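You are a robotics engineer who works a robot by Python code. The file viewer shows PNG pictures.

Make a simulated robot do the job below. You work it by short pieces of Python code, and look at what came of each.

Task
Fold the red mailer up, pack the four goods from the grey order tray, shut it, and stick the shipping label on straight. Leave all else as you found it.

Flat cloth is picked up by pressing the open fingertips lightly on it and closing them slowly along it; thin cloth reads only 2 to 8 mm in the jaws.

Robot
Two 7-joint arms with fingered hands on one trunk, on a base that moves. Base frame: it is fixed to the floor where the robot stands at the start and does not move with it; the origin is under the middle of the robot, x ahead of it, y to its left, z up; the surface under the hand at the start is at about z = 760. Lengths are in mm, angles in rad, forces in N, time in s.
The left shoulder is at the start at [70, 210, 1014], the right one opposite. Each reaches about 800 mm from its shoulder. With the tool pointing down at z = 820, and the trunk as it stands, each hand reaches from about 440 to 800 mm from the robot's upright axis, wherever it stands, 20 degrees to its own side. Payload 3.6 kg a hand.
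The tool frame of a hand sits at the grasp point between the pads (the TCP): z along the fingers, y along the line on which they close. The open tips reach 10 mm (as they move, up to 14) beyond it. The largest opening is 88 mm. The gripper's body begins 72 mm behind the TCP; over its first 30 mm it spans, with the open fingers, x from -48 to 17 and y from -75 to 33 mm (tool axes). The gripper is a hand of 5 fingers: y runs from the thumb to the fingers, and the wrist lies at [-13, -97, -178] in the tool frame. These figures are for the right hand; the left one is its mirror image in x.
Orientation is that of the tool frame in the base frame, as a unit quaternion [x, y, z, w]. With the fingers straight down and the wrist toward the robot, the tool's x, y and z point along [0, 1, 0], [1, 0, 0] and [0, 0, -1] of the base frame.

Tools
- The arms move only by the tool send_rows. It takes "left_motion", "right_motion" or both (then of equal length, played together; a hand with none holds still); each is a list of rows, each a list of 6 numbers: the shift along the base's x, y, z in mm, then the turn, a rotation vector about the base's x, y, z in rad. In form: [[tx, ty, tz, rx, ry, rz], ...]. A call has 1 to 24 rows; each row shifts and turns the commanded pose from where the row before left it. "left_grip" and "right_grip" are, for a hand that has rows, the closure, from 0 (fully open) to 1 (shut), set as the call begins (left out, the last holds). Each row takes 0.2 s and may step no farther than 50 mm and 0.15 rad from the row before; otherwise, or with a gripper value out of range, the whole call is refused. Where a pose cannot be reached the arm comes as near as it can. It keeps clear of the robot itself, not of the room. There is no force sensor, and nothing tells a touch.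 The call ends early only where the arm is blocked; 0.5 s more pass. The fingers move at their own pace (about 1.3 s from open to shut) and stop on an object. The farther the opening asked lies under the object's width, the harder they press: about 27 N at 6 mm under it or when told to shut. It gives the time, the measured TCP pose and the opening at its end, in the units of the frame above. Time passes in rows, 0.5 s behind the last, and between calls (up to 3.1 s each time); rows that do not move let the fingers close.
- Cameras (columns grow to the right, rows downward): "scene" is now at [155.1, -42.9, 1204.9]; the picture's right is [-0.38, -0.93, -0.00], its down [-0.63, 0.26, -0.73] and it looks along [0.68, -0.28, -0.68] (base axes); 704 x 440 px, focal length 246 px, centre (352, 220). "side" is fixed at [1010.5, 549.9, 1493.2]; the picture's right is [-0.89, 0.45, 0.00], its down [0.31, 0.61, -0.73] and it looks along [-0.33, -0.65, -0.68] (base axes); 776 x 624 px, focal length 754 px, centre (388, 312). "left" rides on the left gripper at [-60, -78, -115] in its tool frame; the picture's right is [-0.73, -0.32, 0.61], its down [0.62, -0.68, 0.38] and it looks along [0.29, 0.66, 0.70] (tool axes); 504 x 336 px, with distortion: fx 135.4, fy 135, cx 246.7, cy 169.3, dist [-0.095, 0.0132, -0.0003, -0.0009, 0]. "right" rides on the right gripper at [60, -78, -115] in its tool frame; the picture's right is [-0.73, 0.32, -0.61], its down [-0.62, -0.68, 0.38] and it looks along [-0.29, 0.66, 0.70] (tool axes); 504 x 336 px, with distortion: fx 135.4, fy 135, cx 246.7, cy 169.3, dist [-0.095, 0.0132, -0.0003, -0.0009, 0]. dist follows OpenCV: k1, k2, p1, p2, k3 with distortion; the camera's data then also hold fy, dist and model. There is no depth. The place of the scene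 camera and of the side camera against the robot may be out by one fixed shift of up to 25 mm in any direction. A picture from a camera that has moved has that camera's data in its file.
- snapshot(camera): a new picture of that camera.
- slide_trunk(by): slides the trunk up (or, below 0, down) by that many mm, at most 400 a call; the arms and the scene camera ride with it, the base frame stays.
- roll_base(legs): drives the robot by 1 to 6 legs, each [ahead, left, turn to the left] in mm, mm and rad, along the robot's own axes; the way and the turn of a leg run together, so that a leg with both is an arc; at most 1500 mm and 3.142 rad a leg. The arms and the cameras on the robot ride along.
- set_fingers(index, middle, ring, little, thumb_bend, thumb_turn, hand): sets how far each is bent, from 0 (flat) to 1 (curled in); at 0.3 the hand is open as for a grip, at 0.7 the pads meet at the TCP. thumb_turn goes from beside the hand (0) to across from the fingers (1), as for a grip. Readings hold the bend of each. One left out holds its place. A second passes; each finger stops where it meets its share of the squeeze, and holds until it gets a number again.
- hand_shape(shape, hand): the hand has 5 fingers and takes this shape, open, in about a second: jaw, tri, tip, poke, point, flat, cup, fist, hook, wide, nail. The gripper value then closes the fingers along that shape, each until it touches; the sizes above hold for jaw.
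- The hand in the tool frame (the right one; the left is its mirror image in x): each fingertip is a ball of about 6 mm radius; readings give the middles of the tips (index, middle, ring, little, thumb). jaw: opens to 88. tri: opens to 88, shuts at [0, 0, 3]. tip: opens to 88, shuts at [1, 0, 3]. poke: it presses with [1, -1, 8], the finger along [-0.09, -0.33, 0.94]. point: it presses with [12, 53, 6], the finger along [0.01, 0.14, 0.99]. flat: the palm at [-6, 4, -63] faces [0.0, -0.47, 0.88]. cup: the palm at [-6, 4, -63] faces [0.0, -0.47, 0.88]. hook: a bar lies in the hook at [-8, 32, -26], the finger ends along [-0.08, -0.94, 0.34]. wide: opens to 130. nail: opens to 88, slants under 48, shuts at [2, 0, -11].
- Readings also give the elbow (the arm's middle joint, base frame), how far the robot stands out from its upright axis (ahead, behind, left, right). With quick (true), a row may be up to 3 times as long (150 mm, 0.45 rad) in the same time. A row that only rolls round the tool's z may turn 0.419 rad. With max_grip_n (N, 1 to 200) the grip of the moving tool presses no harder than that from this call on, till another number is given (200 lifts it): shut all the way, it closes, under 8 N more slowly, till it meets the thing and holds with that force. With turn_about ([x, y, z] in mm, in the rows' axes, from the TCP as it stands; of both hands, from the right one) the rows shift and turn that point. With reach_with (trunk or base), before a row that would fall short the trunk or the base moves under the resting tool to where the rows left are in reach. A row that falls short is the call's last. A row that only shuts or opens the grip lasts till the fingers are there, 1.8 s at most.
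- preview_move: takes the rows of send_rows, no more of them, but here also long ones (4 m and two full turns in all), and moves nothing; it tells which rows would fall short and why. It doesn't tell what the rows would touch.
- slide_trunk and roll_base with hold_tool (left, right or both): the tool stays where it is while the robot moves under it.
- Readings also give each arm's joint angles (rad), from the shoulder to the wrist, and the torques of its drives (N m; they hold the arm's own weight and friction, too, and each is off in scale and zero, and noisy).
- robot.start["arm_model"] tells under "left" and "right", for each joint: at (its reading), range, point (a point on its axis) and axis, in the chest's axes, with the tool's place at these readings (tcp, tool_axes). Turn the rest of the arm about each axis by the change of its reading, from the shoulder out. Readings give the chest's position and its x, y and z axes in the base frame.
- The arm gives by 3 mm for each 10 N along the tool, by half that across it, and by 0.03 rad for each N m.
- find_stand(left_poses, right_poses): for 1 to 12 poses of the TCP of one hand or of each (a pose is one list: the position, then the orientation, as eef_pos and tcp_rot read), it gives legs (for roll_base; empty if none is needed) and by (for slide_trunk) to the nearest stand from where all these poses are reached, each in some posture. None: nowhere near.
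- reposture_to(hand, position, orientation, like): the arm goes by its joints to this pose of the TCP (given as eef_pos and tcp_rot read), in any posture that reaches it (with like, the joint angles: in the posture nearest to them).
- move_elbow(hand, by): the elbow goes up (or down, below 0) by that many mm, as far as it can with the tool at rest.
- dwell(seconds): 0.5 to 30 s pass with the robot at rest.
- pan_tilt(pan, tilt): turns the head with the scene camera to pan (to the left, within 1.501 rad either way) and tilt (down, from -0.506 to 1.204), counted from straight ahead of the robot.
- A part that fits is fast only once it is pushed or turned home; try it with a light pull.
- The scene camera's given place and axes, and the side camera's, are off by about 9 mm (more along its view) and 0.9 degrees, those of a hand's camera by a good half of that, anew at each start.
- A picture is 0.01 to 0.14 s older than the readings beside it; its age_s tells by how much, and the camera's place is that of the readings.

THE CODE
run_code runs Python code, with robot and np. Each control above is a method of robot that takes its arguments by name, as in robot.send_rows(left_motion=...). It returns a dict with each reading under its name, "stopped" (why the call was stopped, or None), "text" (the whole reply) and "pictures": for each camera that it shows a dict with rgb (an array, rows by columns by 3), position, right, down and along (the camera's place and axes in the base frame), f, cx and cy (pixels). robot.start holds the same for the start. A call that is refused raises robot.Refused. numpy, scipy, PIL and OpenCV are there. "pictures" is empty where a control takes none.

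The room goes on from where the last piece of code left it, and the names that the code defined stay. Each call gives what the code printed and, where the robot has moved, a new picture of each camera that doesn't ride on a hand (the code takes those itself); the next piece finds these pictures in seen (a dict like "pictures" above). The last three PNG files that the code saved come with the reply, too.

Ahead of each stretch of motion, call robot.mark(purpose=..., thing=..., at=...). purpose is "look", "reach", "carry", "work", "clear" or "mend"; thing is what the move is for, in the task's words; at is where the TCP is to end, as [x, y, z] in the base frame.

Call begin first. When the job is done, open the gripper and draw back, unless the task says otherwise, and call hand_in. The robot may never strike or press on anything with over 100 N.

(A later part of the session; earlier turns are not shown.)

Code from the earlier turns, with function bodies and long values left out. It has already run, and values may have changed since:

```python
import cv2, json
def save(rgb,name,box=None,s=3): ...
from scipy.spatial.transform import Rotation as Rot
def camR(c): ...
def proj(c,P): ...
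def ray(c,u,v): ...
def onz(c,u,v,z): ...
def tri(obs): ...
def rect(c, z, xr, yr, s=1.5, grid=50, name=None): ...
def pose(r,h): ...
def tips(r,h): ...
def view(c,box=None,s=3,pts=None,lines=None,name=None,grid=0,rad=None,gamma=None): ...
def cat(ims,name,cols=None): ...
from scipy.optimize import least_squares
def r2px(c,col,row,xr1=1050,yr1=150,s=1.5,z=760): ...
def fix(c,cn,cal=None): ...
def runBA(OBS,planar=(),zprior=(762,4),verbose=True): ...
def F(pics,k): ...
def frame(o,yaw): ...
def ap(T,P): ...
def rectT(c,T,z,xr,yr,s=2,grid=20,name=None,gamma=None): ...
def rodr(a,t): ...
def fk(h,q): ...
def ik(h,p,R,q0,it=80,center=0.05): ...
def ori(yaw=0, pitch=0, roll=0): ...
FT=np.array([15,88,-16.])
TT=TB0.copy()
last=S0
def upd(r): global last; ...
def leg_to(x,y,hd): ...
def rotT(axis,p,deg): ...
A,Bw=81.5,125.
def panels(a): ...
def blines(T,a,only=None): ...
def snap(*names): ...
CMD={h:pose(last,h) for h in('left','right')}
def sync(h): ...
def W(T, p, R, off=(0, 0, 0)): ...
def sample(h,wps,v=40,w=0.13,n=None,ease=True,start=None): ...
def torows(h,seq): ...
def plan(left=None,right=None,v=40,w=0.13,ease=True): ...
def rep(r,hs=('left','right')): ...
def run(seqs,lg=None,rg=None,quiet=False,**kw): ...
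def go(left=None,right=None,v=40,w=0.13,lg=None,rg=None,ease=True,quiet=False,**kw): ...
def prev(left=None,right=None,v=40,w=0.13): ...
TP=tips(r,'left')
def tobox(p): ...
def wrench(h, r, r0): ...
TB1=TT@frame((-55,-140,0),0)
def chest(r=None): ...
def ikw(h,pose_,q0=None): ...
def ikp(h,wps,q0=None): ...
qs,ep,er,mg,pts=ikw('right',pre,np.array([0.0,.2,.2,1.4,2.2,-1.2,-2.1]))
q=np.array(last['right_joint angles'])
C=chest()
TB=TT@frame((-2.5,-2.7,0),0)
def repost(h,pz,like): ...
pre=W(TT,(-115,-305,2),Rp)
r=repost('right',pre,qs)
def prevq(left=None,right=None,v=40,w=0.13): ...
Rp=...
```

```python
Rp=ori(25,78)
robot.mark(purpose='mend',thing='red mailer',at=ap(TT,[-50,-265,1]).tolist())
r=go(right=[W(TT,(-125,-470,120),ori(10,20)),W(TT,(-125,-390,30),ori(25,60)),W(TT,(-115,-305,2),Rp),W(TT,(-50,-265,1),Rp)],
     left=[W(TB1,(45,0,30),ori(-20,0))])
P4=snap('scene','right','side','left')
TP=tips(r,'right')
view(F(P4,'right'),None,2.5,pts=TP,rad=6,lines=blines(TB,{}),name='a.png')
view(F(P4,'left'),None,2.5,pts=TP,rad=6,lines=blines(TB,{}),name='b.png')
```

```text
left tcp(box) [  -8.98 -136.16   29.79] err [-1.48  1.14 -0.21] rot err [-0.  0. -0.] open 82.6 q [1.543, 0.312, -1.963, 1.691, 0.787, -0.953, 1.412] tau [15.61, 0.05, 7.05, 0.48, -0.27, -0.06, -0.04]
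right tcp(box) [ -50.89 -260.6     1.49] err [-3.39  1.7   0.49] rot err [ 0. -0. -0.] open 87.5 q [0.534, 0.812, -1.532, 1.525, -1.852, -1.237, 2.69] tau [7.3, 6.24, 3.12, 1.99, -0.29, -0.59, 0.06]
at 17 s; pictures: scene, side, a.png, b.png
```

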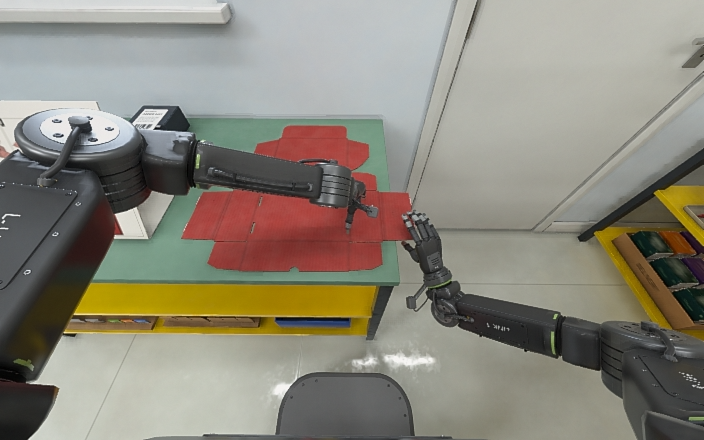

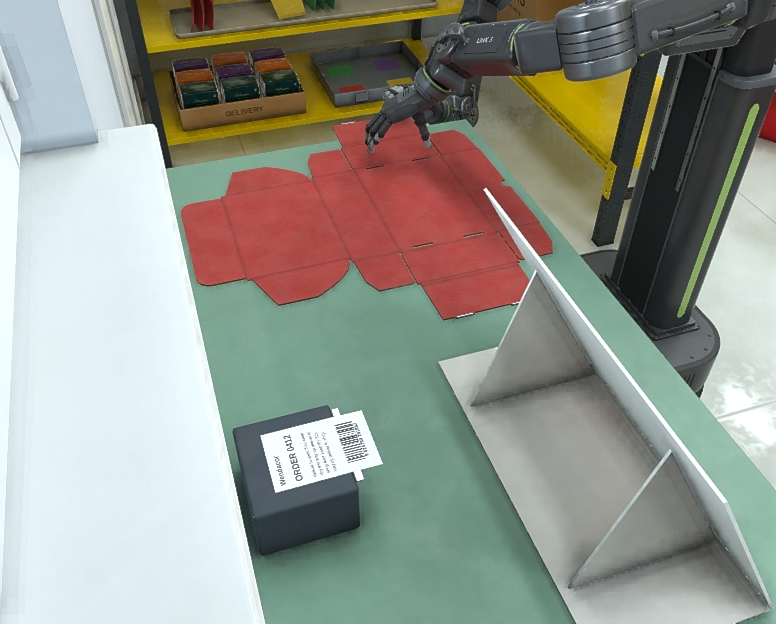

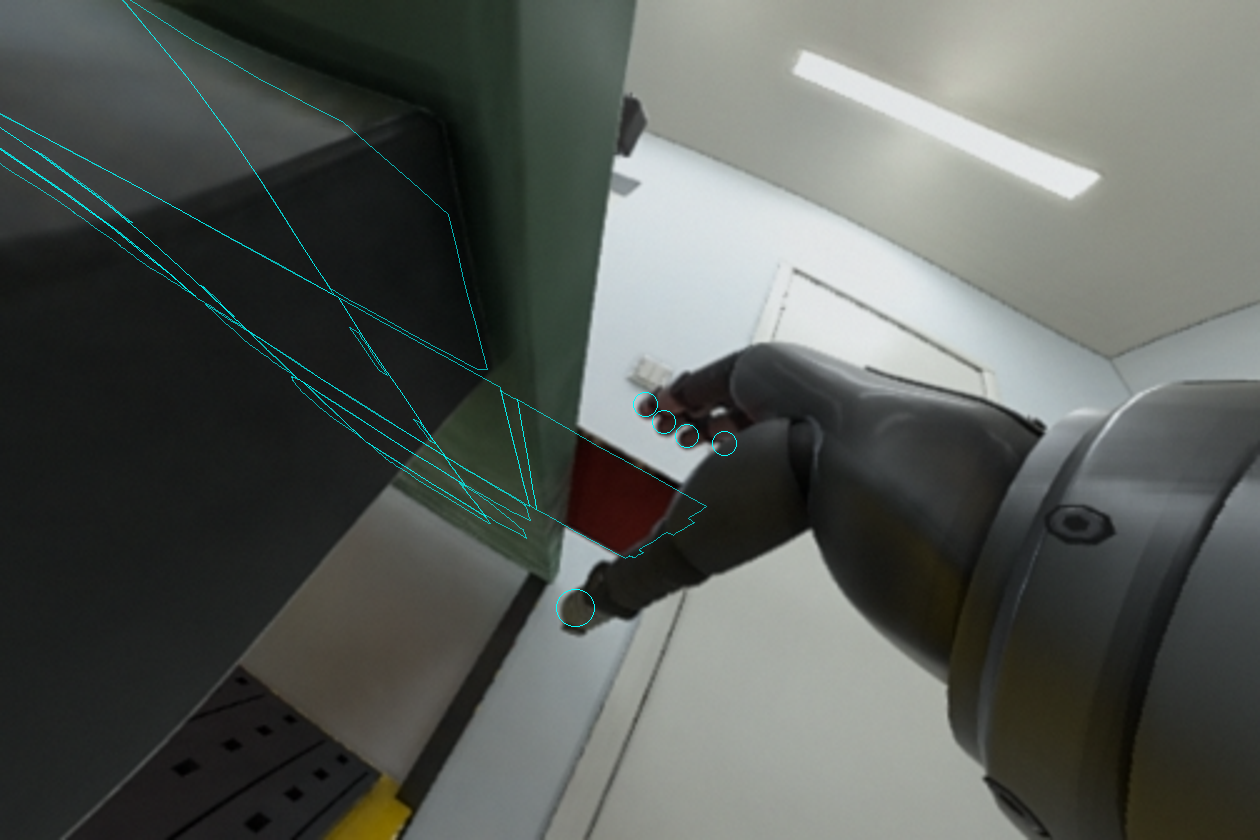

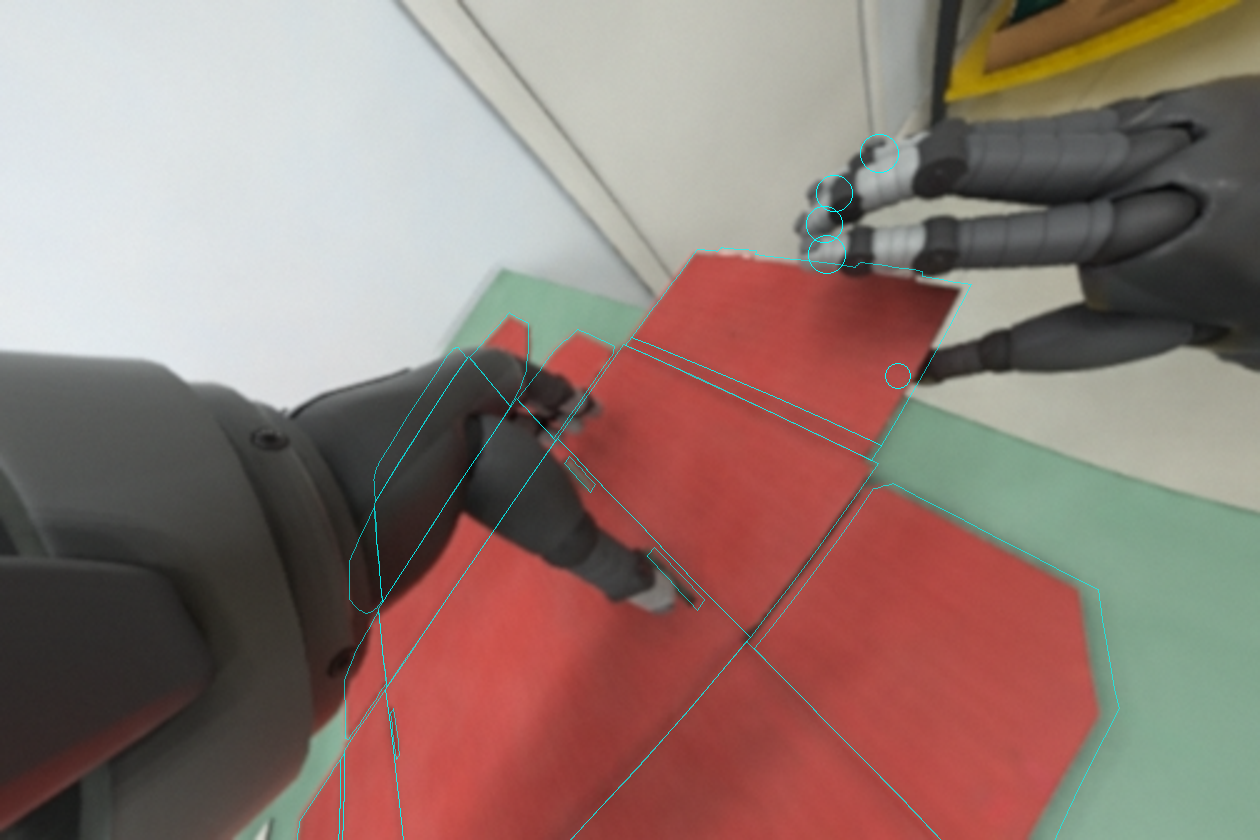

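```python
sync('right'); sync('left')
r=upd(robot.send_rows(right_motion=[[0,0,0,0,0,0]],right_grip=1.0,max_grip_n=10))
rep(r,['right']); print(r['right_bend'],tobox(tips(r,'right')))
P5=snap('scene','right','left')
view(F(P5,'right'),(150,100,400,300),4,lines=blines(TB,{}),name='a.png',gamma=.7)
view(F(P5,'left'),None,2.5,lines=blines(TB,{}),name='b.png')
```

```text
right tcp(box) [ -50.79 -260.59    1.49] err [0.1  0.01 0.  ] rot err [-0.  0.  0.] open 0.1 q [0.536, 0.812, -1.532, 1.524, -1.854, -1.237, 2.69] tau [6.96, 5.9, 2.46, 2.01, -0.3, -0.5, 0.15]
[0.7, 0.71, 0.71, 0.72, 0.69, 1.0] [[ -48.17 -253.64    4.76]
 [ -43.55 -268.36    3.56]
 [ -40.27 -281.06    2.02]
 [ -44.56 -296.83    4.46]
 [ -50.33 -261.37   -6.81]]
at 21 s; pictures: scene, side, a.png, b.png
```

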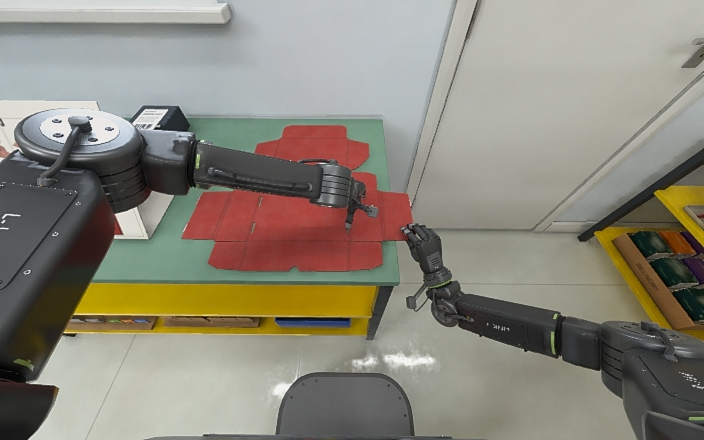

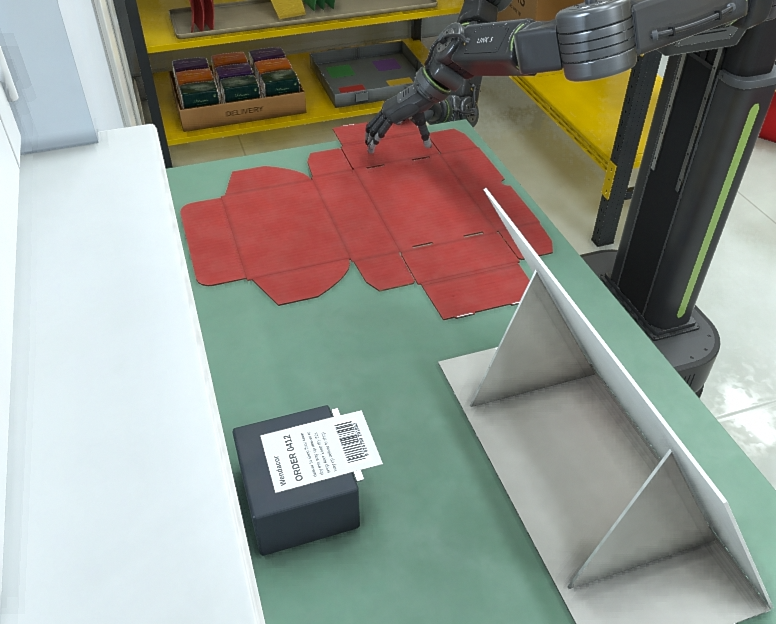

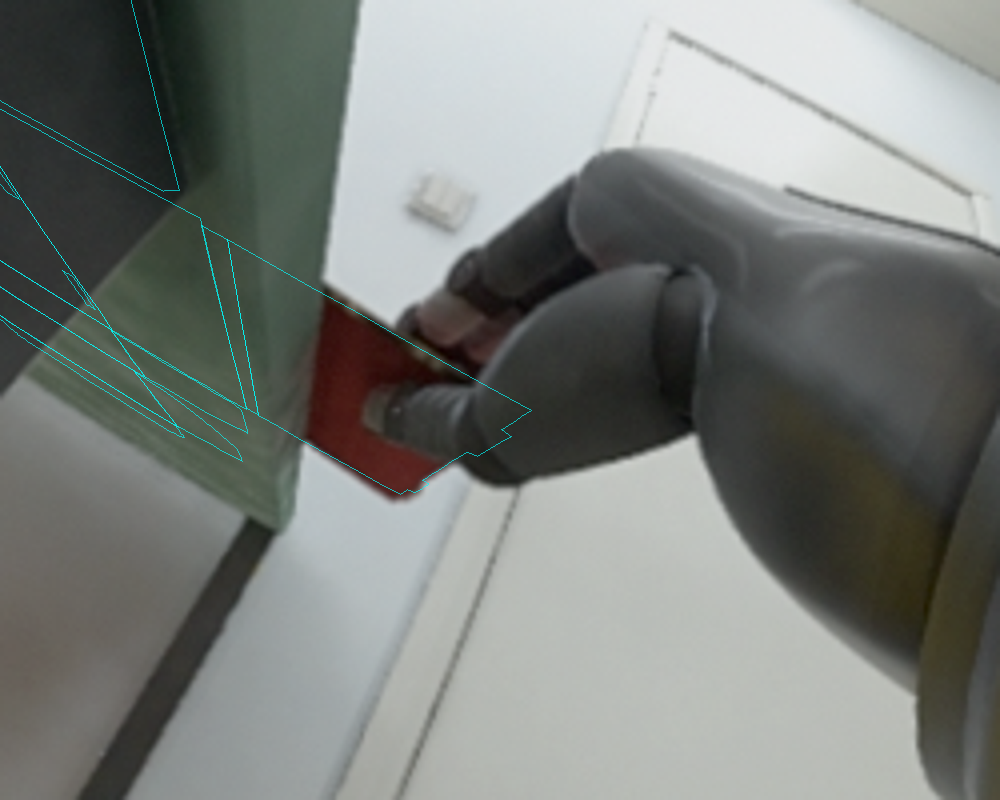

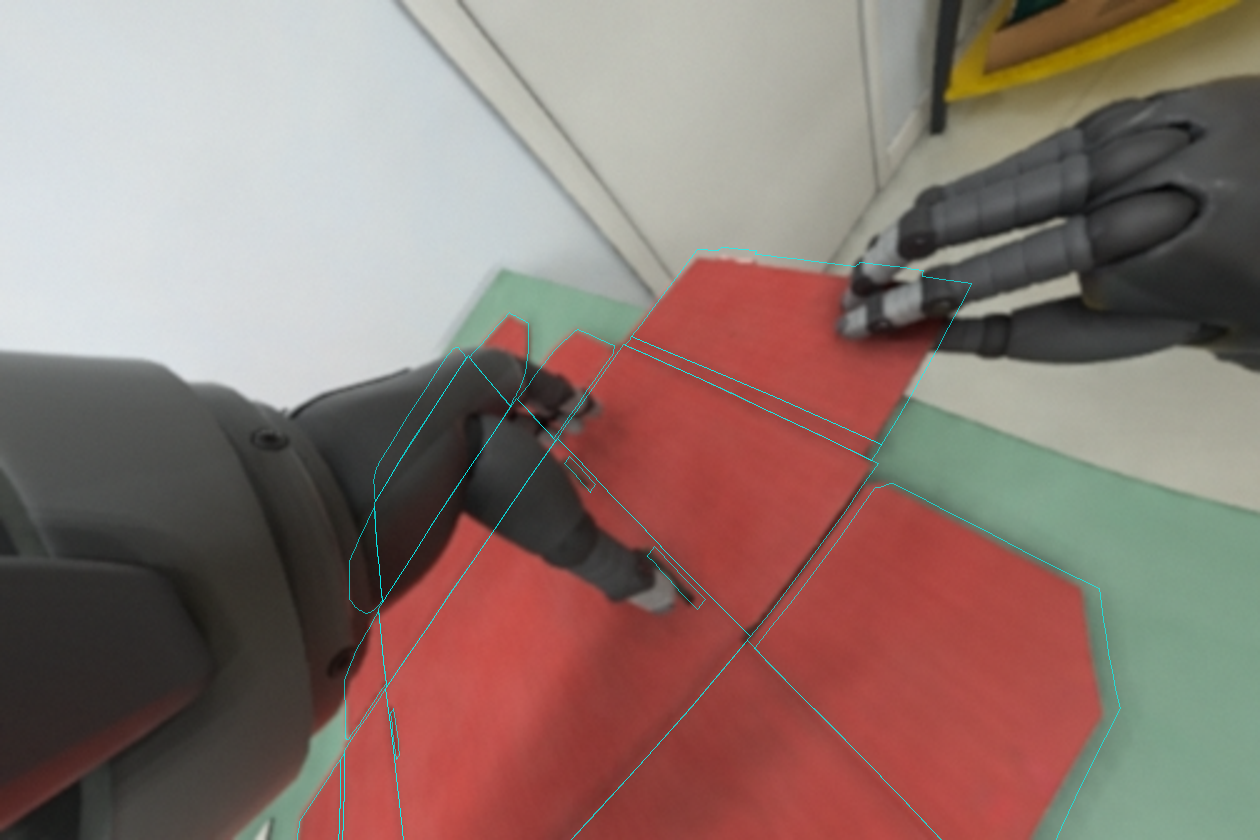

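```python
def shifted(h,d,T=None):
    T=TB if T is None else T
    return (CMD[h][0]+T[:3,:3]@np.array(d,float),CMD[h][1])
robot.mark(purpose='work',thing='red mailer',at=shifted('right',(-52.5,-137.3,3))[0].tolist())
r=go(right=[shifted('right',(-4,-10,3)),shifted('right',(-52.5,-137.3,3))],v=22)
TB=TB1.copy()
P6=snap('scene','right','left','side')
view(F(P6,'left'),None,2.5,lines=blines(TB,{}),name='a.png')
view(F(P6,'scene'),(220,125,500,315),4.5,lines=blines(TB,{}),name='b.png')
view(F(P6,'side'),(150,50,600,300),3,lines=blines(TB,{}),name='c.png')
```

```text
right tcp(box) [-102.28 -399.22    4.69] err [ 1.1  -1.32  0.2 ] rot err [0. 0. 0.] open 0.1 q [0.323, 1.094, -1.368, 1.506, -2.021, -1.365, 2.988] tau [5.06, 9.95, 2.79, 1.32, 0.01, -0.74, 0.11]
at 23 s; pictures: scene, side, a.png, b.png, c.png
```

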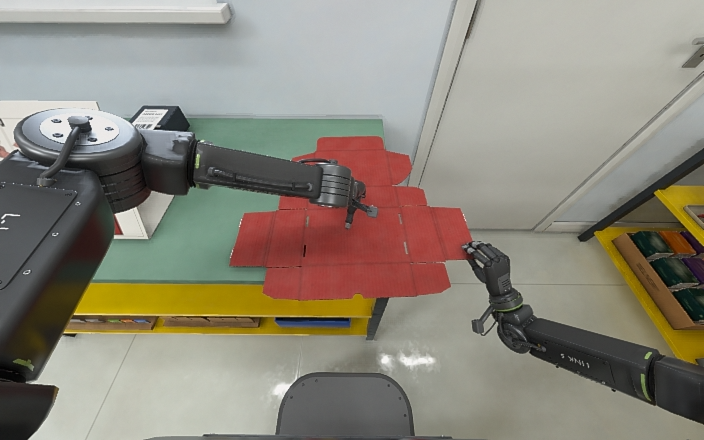

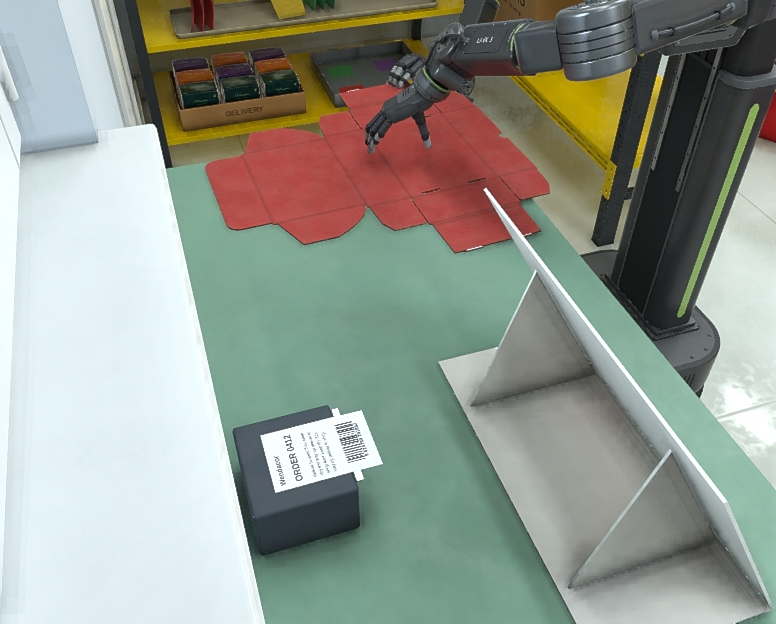

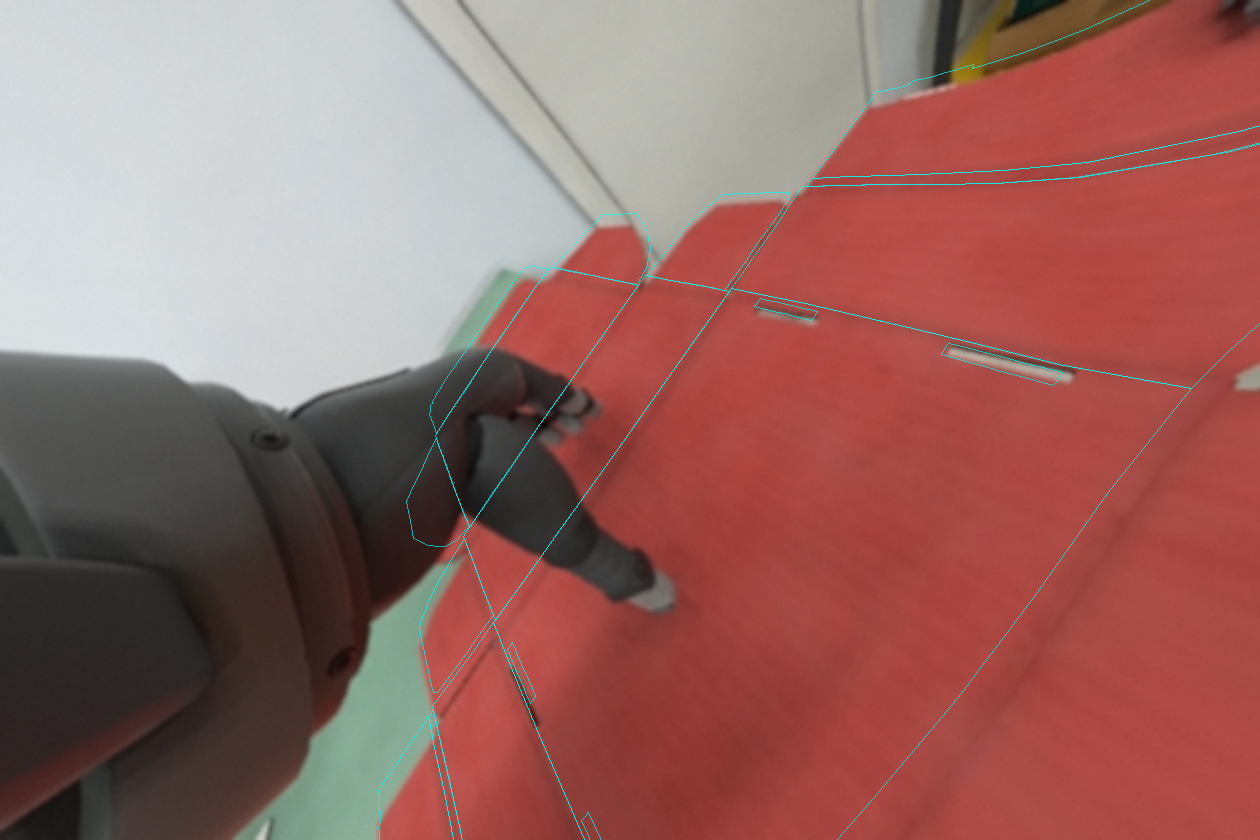

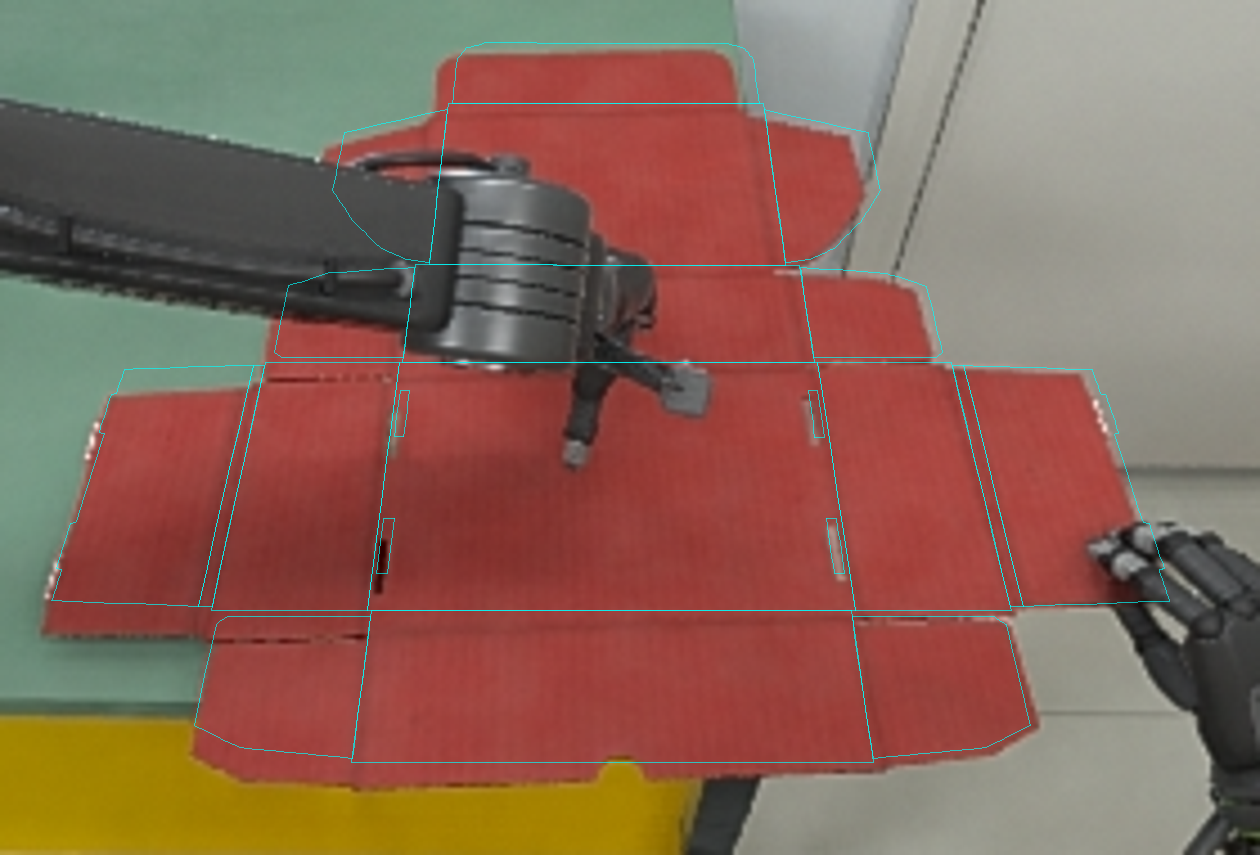

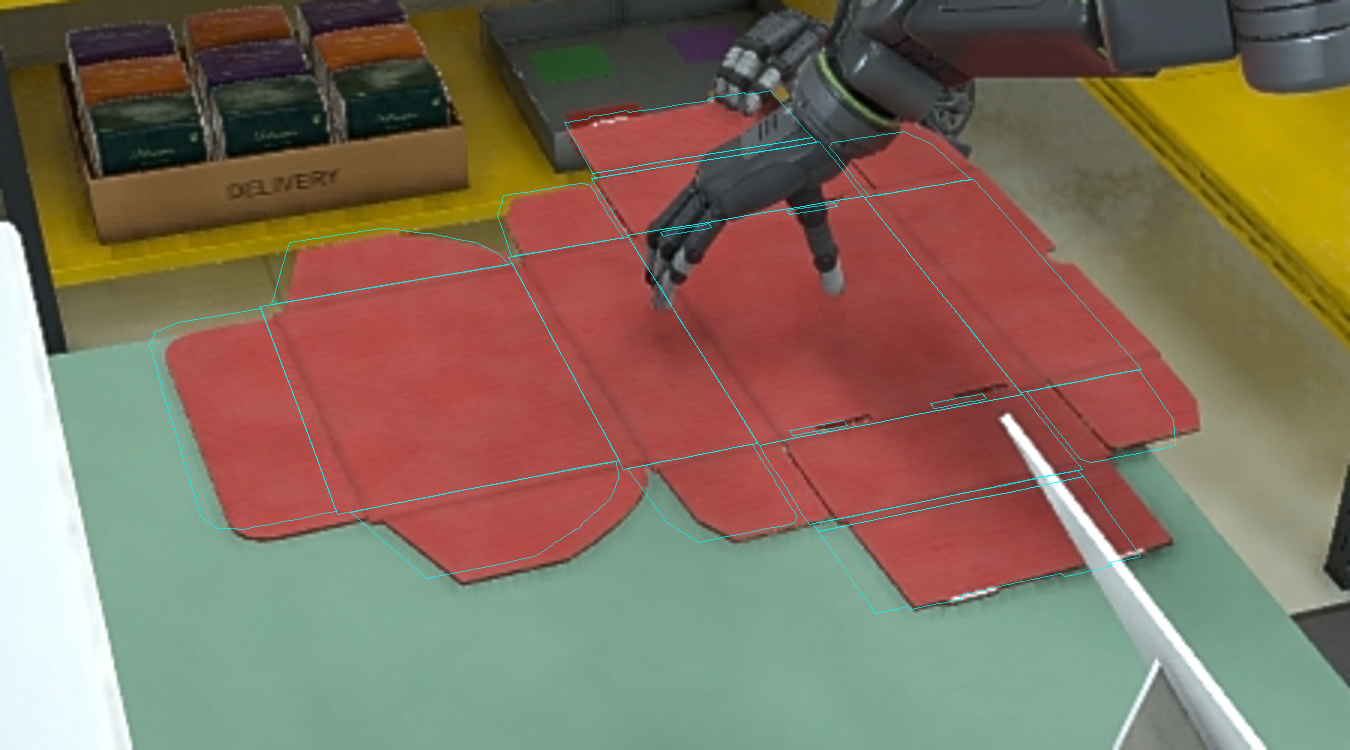

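```python
from scipy.ndimage import map_coordinates
def redness(c):
    im=np.asarray(c['rgb']).astype(float); s=im.sum(2)+20
    return (im[...,0]-im[...,1])/s*1.0-0.6*np.maximum(0,(im[...,1]-im[...,2])/s)
def poseT(b):
    T=TT@frame((b['x'],b['y'],b.get('z',0)),np.radians(b['yaw']))
    T2=np.eye(4); T2[:3,:3]=Rot.from_euler('xy',[b.get('rx',0),b.get('ry',0)],degrees=True).as_matrix(); return T@T2
def edge_samples(b,step=9):
    T=poseT(b); P=[];D=[];polys=[]
    for k,Q in panels(b).items():
        if k.startswith('slot'): continue
        Q0=panels0[k]; Qw=ap(T,Q); pl=[]
        for i in range(len(Q)):
            a,e=Qw[i],Qw[(i+1)%len(Q)]; n=max(1,int(np.linalg.norm(Q0[i]-Q0[(i+1)%len(Q)])/step))
            t=(np.arange(n)+.5)/n; pts=a+np.outer(t,e-a); P.append(pts); D.append(np.tile((e-a)/np.linalg.norm(e-a),(n,1))); pl+= [a[None],pts]
        polys.append(np.vstack(pl))
    return np.vstack(P),np.vstack(D),polys
panels0=panels({})
def fitbox(b,free,cams,rng=(8,5,3,2),verbose=True,prior=None):
    b=dict(b); 
    for k in free: b.setdefault(k,0)
    b0=dict(b); RN=[redness(c) for c in cams]
    for R_ in rng:
        P,D,polys=edge_samples(b); M=[]
        for c,rn in zip(cams,RN):
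            H,Wd=rn.shape; m=np.zeros((H*2,Wd*2),np.uint8)
            for pl in polys:
                uv=proj(c,pl)
                if np.abs(uv).max()<3000: cv2.fillPoly(m,[np.round(uv*2-.5).astype(np.int32)],1)
            m=cv2.morphologyEx(m,cv2.MORPH_CLOSE,np.ones((7,7),np.uint8))
            uv=proj(c,P); t=proj(c,P+D)-uv; t/=np.linalg.norm(t,axis=1)[:,None]+1e-9; n=np.c_[t[:,1],-t[:,0]]
            ok=(uv[:,0]>12)&(uv[:,0]<Wd-12)&(uv[:,1]>12)&(uv[:,1]<H-12)
            S=lambda im,q,o=1:map_coordinates(im,[q[...,1]-.5,q[...,0]-.5],order=o,mode='nearest')
            a1,a2=S(m,2*(uv+1.5*n),0),S(m,2*(uv-1.5*n),0); ok&=a1!=a2; n[a1==1]*=-1
            ss=np.arange(-R_-2,R_+2.01,.25); gray=np.asarray(c['rgb']).astype(float)
            for i in np.where(ok)[0]:
                q=uv[i]+ss[:,None]*n[i]; pr=S(rn,q)
                g=pr[:-12]-pr[12:]; j=np.argmax(g-0.002*np.abs(ss[6:-6]))
                if g[j]<.10 or pr[j]<.12 or pr[j+12]>.07: continue
                col=np.array([S(gray[...,k],q[j+12][None])[0] for k in range(3)])
                if col.max()<105 and col.max()-col.min()<22: continue
                mid=(pr[j]+pr[j+12])/2; seg=pr[j:j+13]; k=np.argmax(seg<mid)
                if k==0: continue
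                s0=ss[j+k-1]+.25*(seg[k-1]-mid)/(seg[k-1]-seg[k])
                M.append((cams.index(c) if False else [id(x) for x in cams].index(id(c)),i,*(uv[i]+s0*n[i]),*n[i]))
        M=np.array(M)
        def f(x):
            bb=dict(b); bb.update(zip(free,x)); P=edge_samples(bb)[0]; r=[]
            for ci,c in enumerate(cams):
                m=M[M[:,0]==ci]
                if len(m): r.append(((proj(c,P[m[:,1].astype(int)])-m[:,2:4])*m[:,4:6]).sum(1))
            r.append(np.array([(x[i]-b0[k])/((prior or {}).get(k,15)) for i,k in enumerate(free)]))
            return np.concatenate(r)
        s=least_squares(f,[b[k] for k in free],loss='cauchy',f_scale=max(.6,R_/4),diff_step=None,x_scale=1.,max_nfev=15)
        b.update({k:float(v) for k,v in zip(free,s.x)})
    if verbose:
        sd=np.sqrt(np.diag(np.linalg.inv(s.jac.T@s.jac)))
        print('n',[int((M[:,0]==i).sum()) for i in range(len(cams))],'med',round(float(np.median(np.abs(s.fun))),2),{k:(round(b[k],1),round(float(e),1)) for k,e in zip(free,sd)})
    return b
BX=dict(x=-66,y=-137,yaw=2.3,z=0)
BX=fitbox(BX,['x','y','yaw','z','rx','ry','oR','iR'],[F(P6,'scene'),F(P6,'side'),F(P6,'left')])
view(F(P6,'scene'),(220,125,500,315),4.5,lines=blines(poseT(BX),BX),name='b.png')
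```

```text
n [187, 177, 94] med 0.32 {'x': (-65.1, 0.2), 'y': (-138.7, 0.5), 'yaw': (2.0, 0.1), 'z': (2.5, 0.3), 'rx': (0.0, 0.1), 'ry': (0.7, 0.1), 'oR': (0.4, 0.9), 'iR': (-6.1, 1.8)}
at 23 s; pictures: b.png
```

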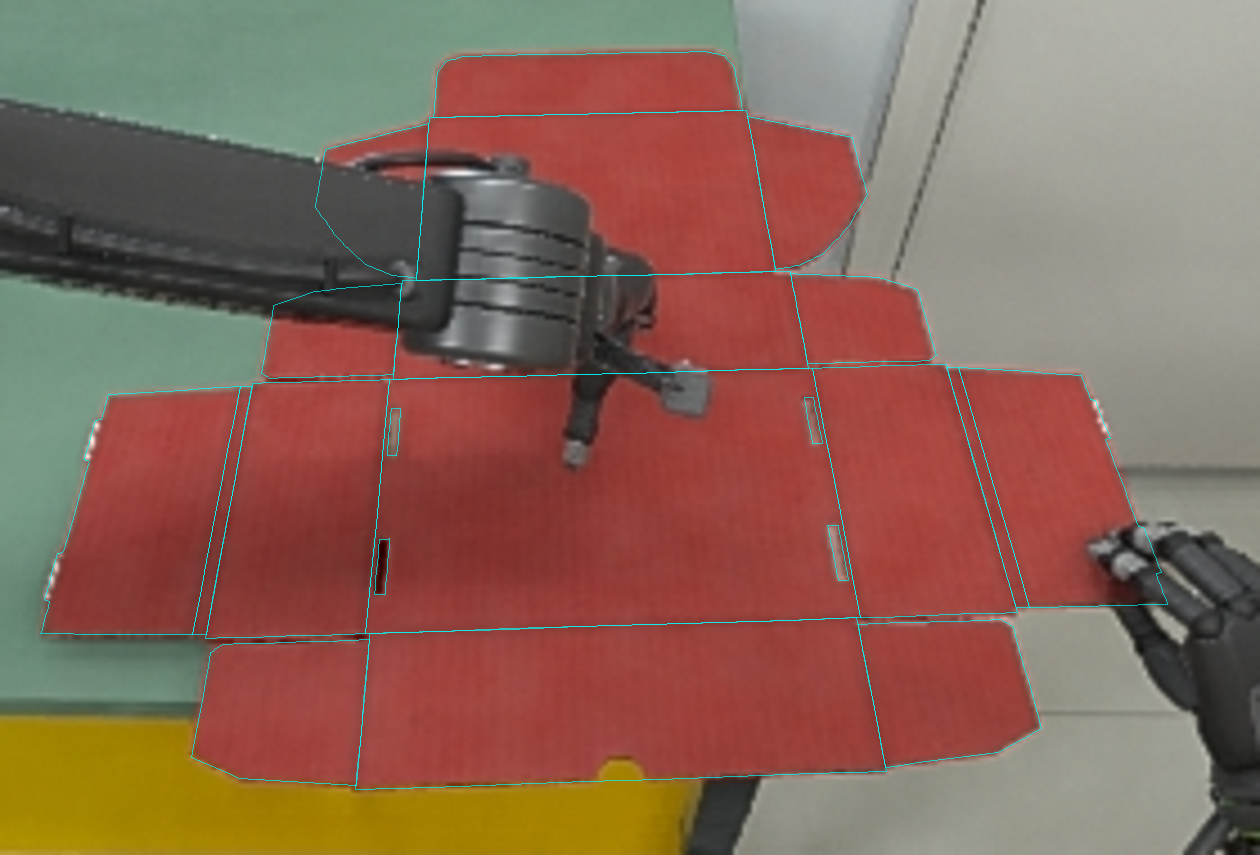

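```python
def turned(h,d,deg):
    p,R=shifted(h,d); return p,Rot.from_euler('z',deg,degrees=True).as_matrix()@R
r=go(right=[turned('right',(0,-6,-1),-2.2)],v=4,w=.02)
P7=snap('scene','left','side')
BX.update(x=-56,y=-146,yaw=0)
BX=fitbox(BX,['x','y','yaw','z','rx','ry','oR','iR'],[F(P7,'scene'),F(P7,'side'),F(P7,'left')])
```

```text
right tcp(box) [ -49.84 -266.89    1.99] err [ 1.04 -0.28 -1.5 ] rot err [-0. -0.  0.] open 0.1 q [0.236, 1.086, -1.255, 1.511, -2.033, -1.339, 2.974] tau [4.42, 9.83, 2.85, 1.32, 0.02, -0.75, 0.08]
n [185, 179, 95] med 0.33 {'x': (-65.8, 0.2), 'y': (-143.4, 0.4), 'yaw': (2.2, 0.1), 'z': (2.2, 0.3), 'rx': (0.1, 0.1), 'ry': (0.6, 0.1), 'oR': (0.2, 0.9), 'iR': (-6.2, 1.8)}
at 24 s; pictures: scene, side
```

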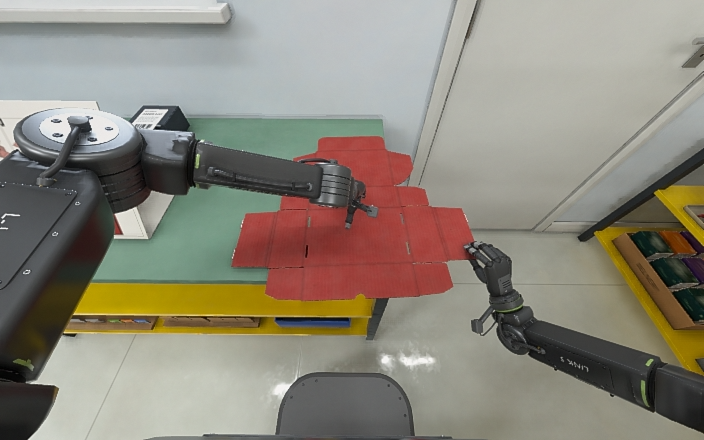

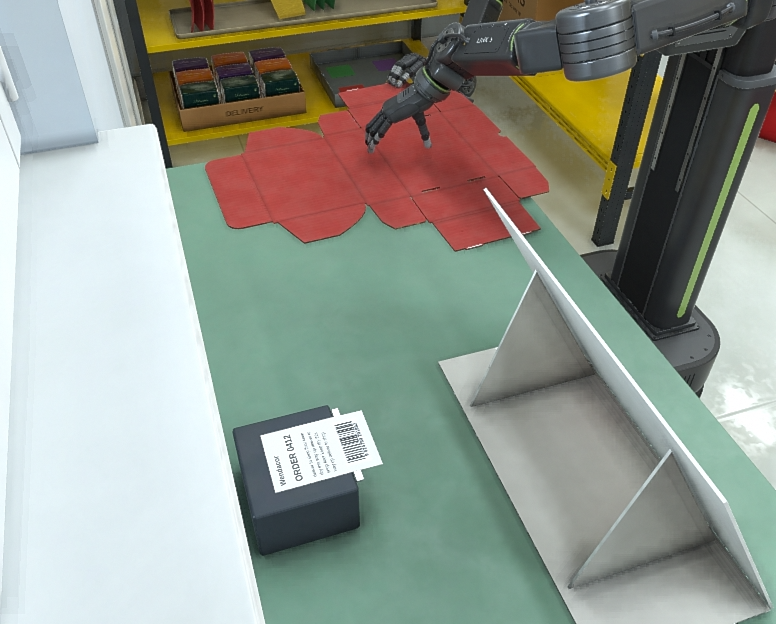

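```python
BX.update(z=0,rx=0,ry=0,oR=0,iR=0); TB=poseT(BX)
hold=W(TB,(45,5,8),ori(-20,0))
wpR=[shifted('right',(-70,-32,0)),W(TB,(-215,-260,-25),ori(30,50)),W(TB,(-195,-62,-14),ori(35,10),FT)]
print(prevq(right=wpR+[W(TB,(-140,-40,-14),ori(35,10),FT),W(TB,(-120,-40,40),ori(35,5),FT),W(TB,(-50,-40,55),ori(35,-10),FT)]))
robot.mark(purpose='reach',thing='red mailer',at=hold[0].tolist())
r0L=last
r=go(left=[hold],right=[CMD['right']],v=7,rg=0.0)
robot.mark(purpose='reach',thing='red mailer front wall',at=wpR[-1][0].tolist())
r=go(right=wpR)
r=upd(robot.hand_shape(shape='flat',hand='right'))
print(r['right_bend'],r['right_fingertips']); rep(r)
P8=snap('scene','left','side','right')
TP=tips(r,'right'); print(tobox(TP))
view(F(P8,'scene'),(300,200,520,400),5,pts=TP,rad=6,lines=blines(TB,BX),name='a.png',gamma=.7)
view(F(P8,'right'),None,2.5,pts=TP,rad=6,lines=blines(TB,BX),name='b.png')
```

```text
18 rows: right hand would fall short: row 15, 16 (row 15: joint 4 at its end (1 is at the shoulder); short by 20.0 mm and 0.035 rad; another posture of the arm reaches the last pose; with reach_with the robot 
left tcp(box) [45.1   4.23 10.79] err [ 0.1  -0.77  2.79] rot err [-0.   -0.01  0.  ] open 82.7 q [1.487, 0.309, -1.97, 1.702, 0.696, -0.991, 1.496] tau [10.2, 0.64, 3.59, 0.35, 0.45, -0.29, -0.04]
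right tcp(box) [ -49.21 -262.66    2.69] err [ 1.03 -1.23 -0.8 ] rot err [0. 0. 0.] open 85.2 q [0.237, 1.086, -1.255, 1.51, -2.032, -1.337, 2.976] tau [5.08, 9.51, 2.92, 1.24, -0.14, -0.61, 0.07]
right tcp(box) [-253.09 -122.58  -45.51] err [ 2.02 -0.18 -0.47] rot err [-0.  0.  0.] open 80.8 q [-0.124, 1.342, -1.131, 2.51, -0.497, -0.684, 1.208] tau [1.99, 8.1, 0.89, 4.26, -0.33, 0.27, 0.06]
[0.02, 0.01, 0.02, 0.07, 0.34, 0.21] [[9.3, 77.6, -17.2], [-9.4, 86.9, -13.9], [-27.0, 80.5, -18.1], [-45.3, 59.7, -25.1], [40.7, 42.1, -36.9]]
left tcp(box) [46.07  4.54 11.19] err [ 1.07 -0.46  3.19] rot err [-0.   -0.02  0.  ] open 88.1 q [1.489, 0.307, -1.969, 1.703, 0.695, -0.995, 1.497] tau [9.72, -0.29, 3.21, 1.4, 1.04, -0.22, -0.06]
right tcp(box) [-253.17 -122.69  -45.61] err [ 1.94 -0.29 -0.57] rot err [-0.  0.  0.] open 0.0 q [-0.124, 1.342, -1.131, 2.51, -0.497, -0.684, 1.208] tau [1.75, 8.74, 1.31, 3.73, -0.43, 0.35, 0.13]
[[-198.34  -72.87  -15.35]
 [-179.64  -82.59  -17.01]
 [-175.29 -101.04  -13.96]
 [-182.54 -128.47  -10.63]
 [-247.78  -69.18   -2.04]]
at 30 s; pictures: scene, side, a.png, b.png
```

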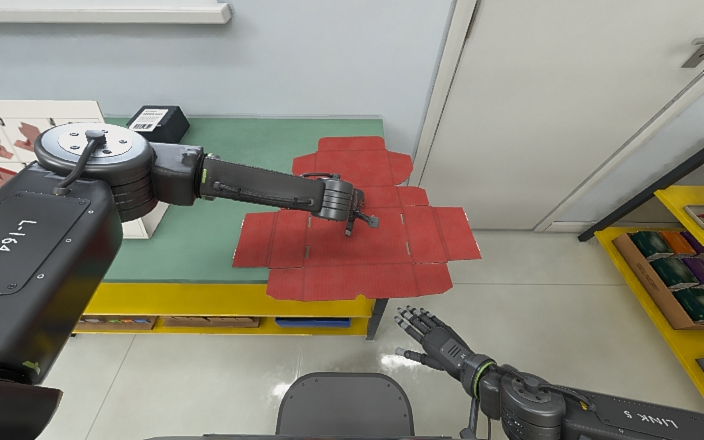

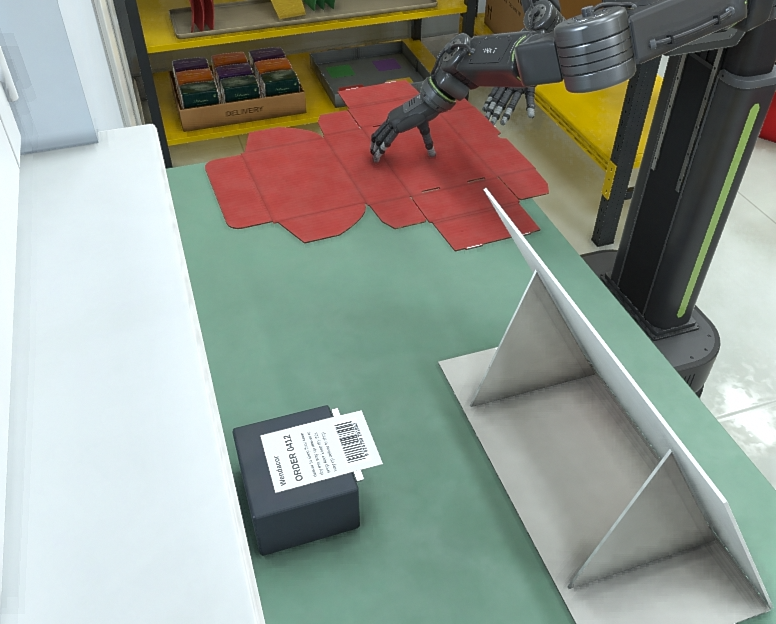

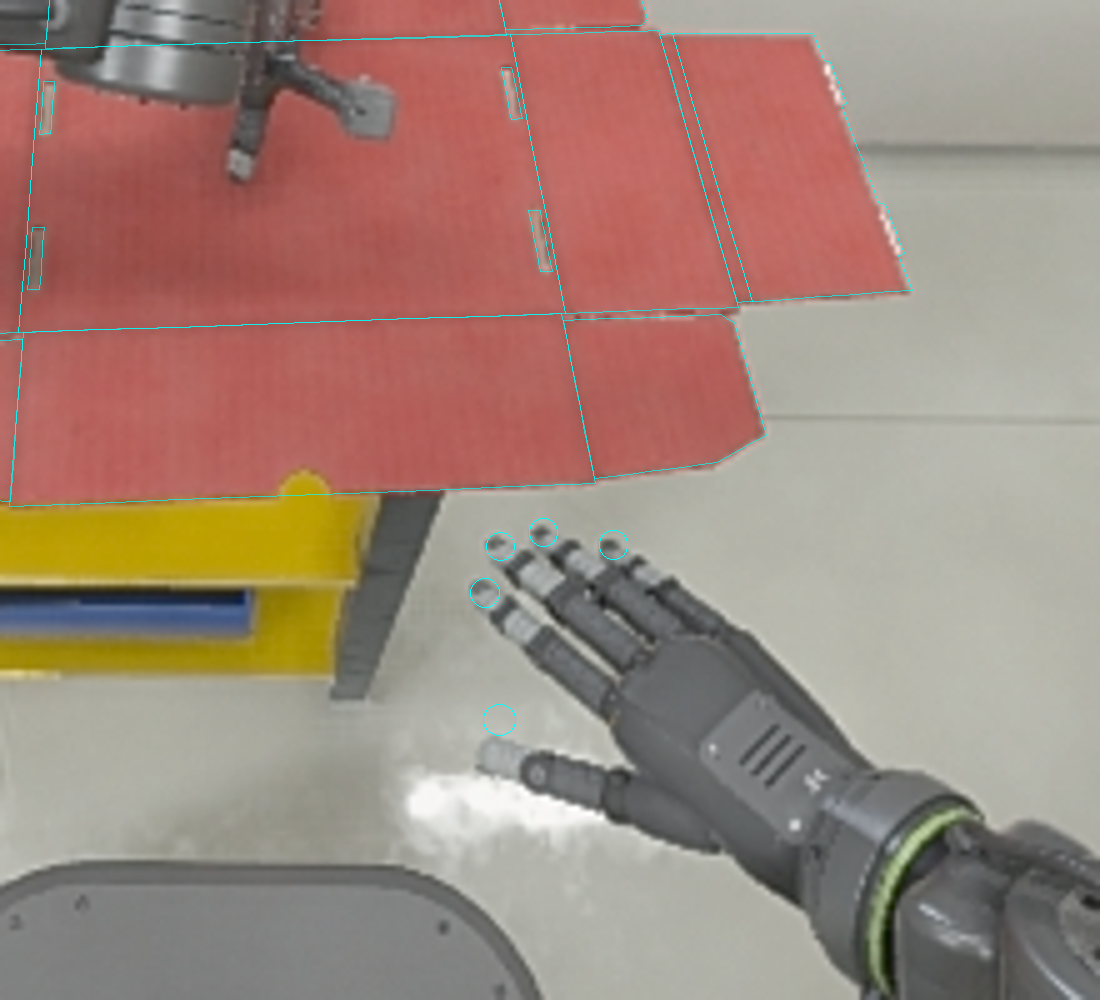

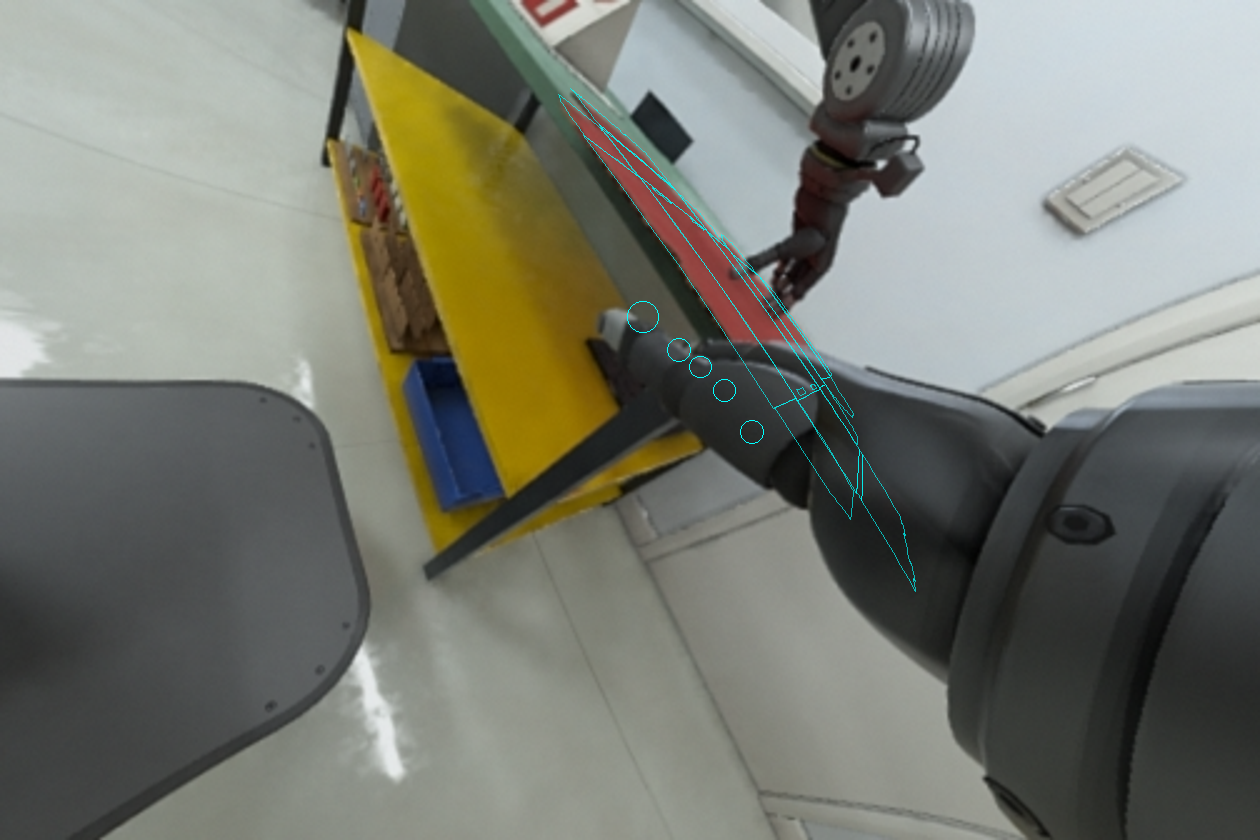

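```python
sync('right')
MT=np.array([-9.4,86.9,-13.9]); IT=np.array([9.3,77.6,-17.2])
def fw(phi,r=56,Y=25,yaw=15,pitch=12):
    a=np.radians(phi); return W(TB,(-A-r*np.cos(a),Y,r*np.sin(a)),ori(yaw,pitch),MT)
appr=[W(TB,(-172,0,-21),ori(22,14),MT),W(TB,(-138,25,-19),ori(15,14),MT)]
arc=[fw(p,pitch=14-max(0,p-45)*0.15) for p in range(-10,102,10)]+[fw(102,pitch=5)]
print(prevq(right=appr+arc,v=18))
ikp('right',appr+arc[::3],np.array(last['right_joint angles']))
```

```text
16 rows: right hand would fall short: row 12, 13, 14 (row 12: the arm would meet the robot's body; short by 5.0 mm and 0.0 rad; another posture of the arm reaches the last pose; with reach_with the robot looks
ep   0 er 0.00 mg 0.09 [-0.37  0.75 -1.01  2.42 -0.65 -0.99  0.94] elbow [-500. -347.  112.] wrist [-373.  -85.   94.]
ep   0 er 0.00 mg 0.17 [-0.46  0.41 -0.86  2.34 -0.65 -1.02  0.71] elbow [-535. -258.   75.] wrist [-348.  -35.   96.]
ep   0 er 0.00 mg 0.14 [-0.48  0.39 -0.84  2.37 -0.63 -1.03  0.66] elbow [-541. -251.   75.] wrist [-346.  -35.  105.]
ep   0 er 0.00 mg 0.05 [-0.53  0.31 -0.8   2.46 -0.59 -1.08  0.51] elbow [-554. -230.   75.] wrist [-344.  -35.  134.]
ep   0 er 0.00 mg 0.00 [-0.53  0.18 -0.73  2.51 -0.5  -1.15  0.31] elbow [-556. -190.   69.] wrist [-326.  -34.  160.]
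ep   2 er 0.00 mg 0.00 [-0.48 -0.05 -0.63  2.51 -0.41 -1.32  0.05] elbow [-536. -123.   61.] wrist [-289.  -30.  188.]
ep   0 er 0.00 mg 0.00 [-0.44 -0.25 -0.54  2.48 -0.39 -1.41 -0.15] elbow [-517.  -65.   67.] wrist [-260.  -29.  202.]
at 30 s; pictures: scene, side
```

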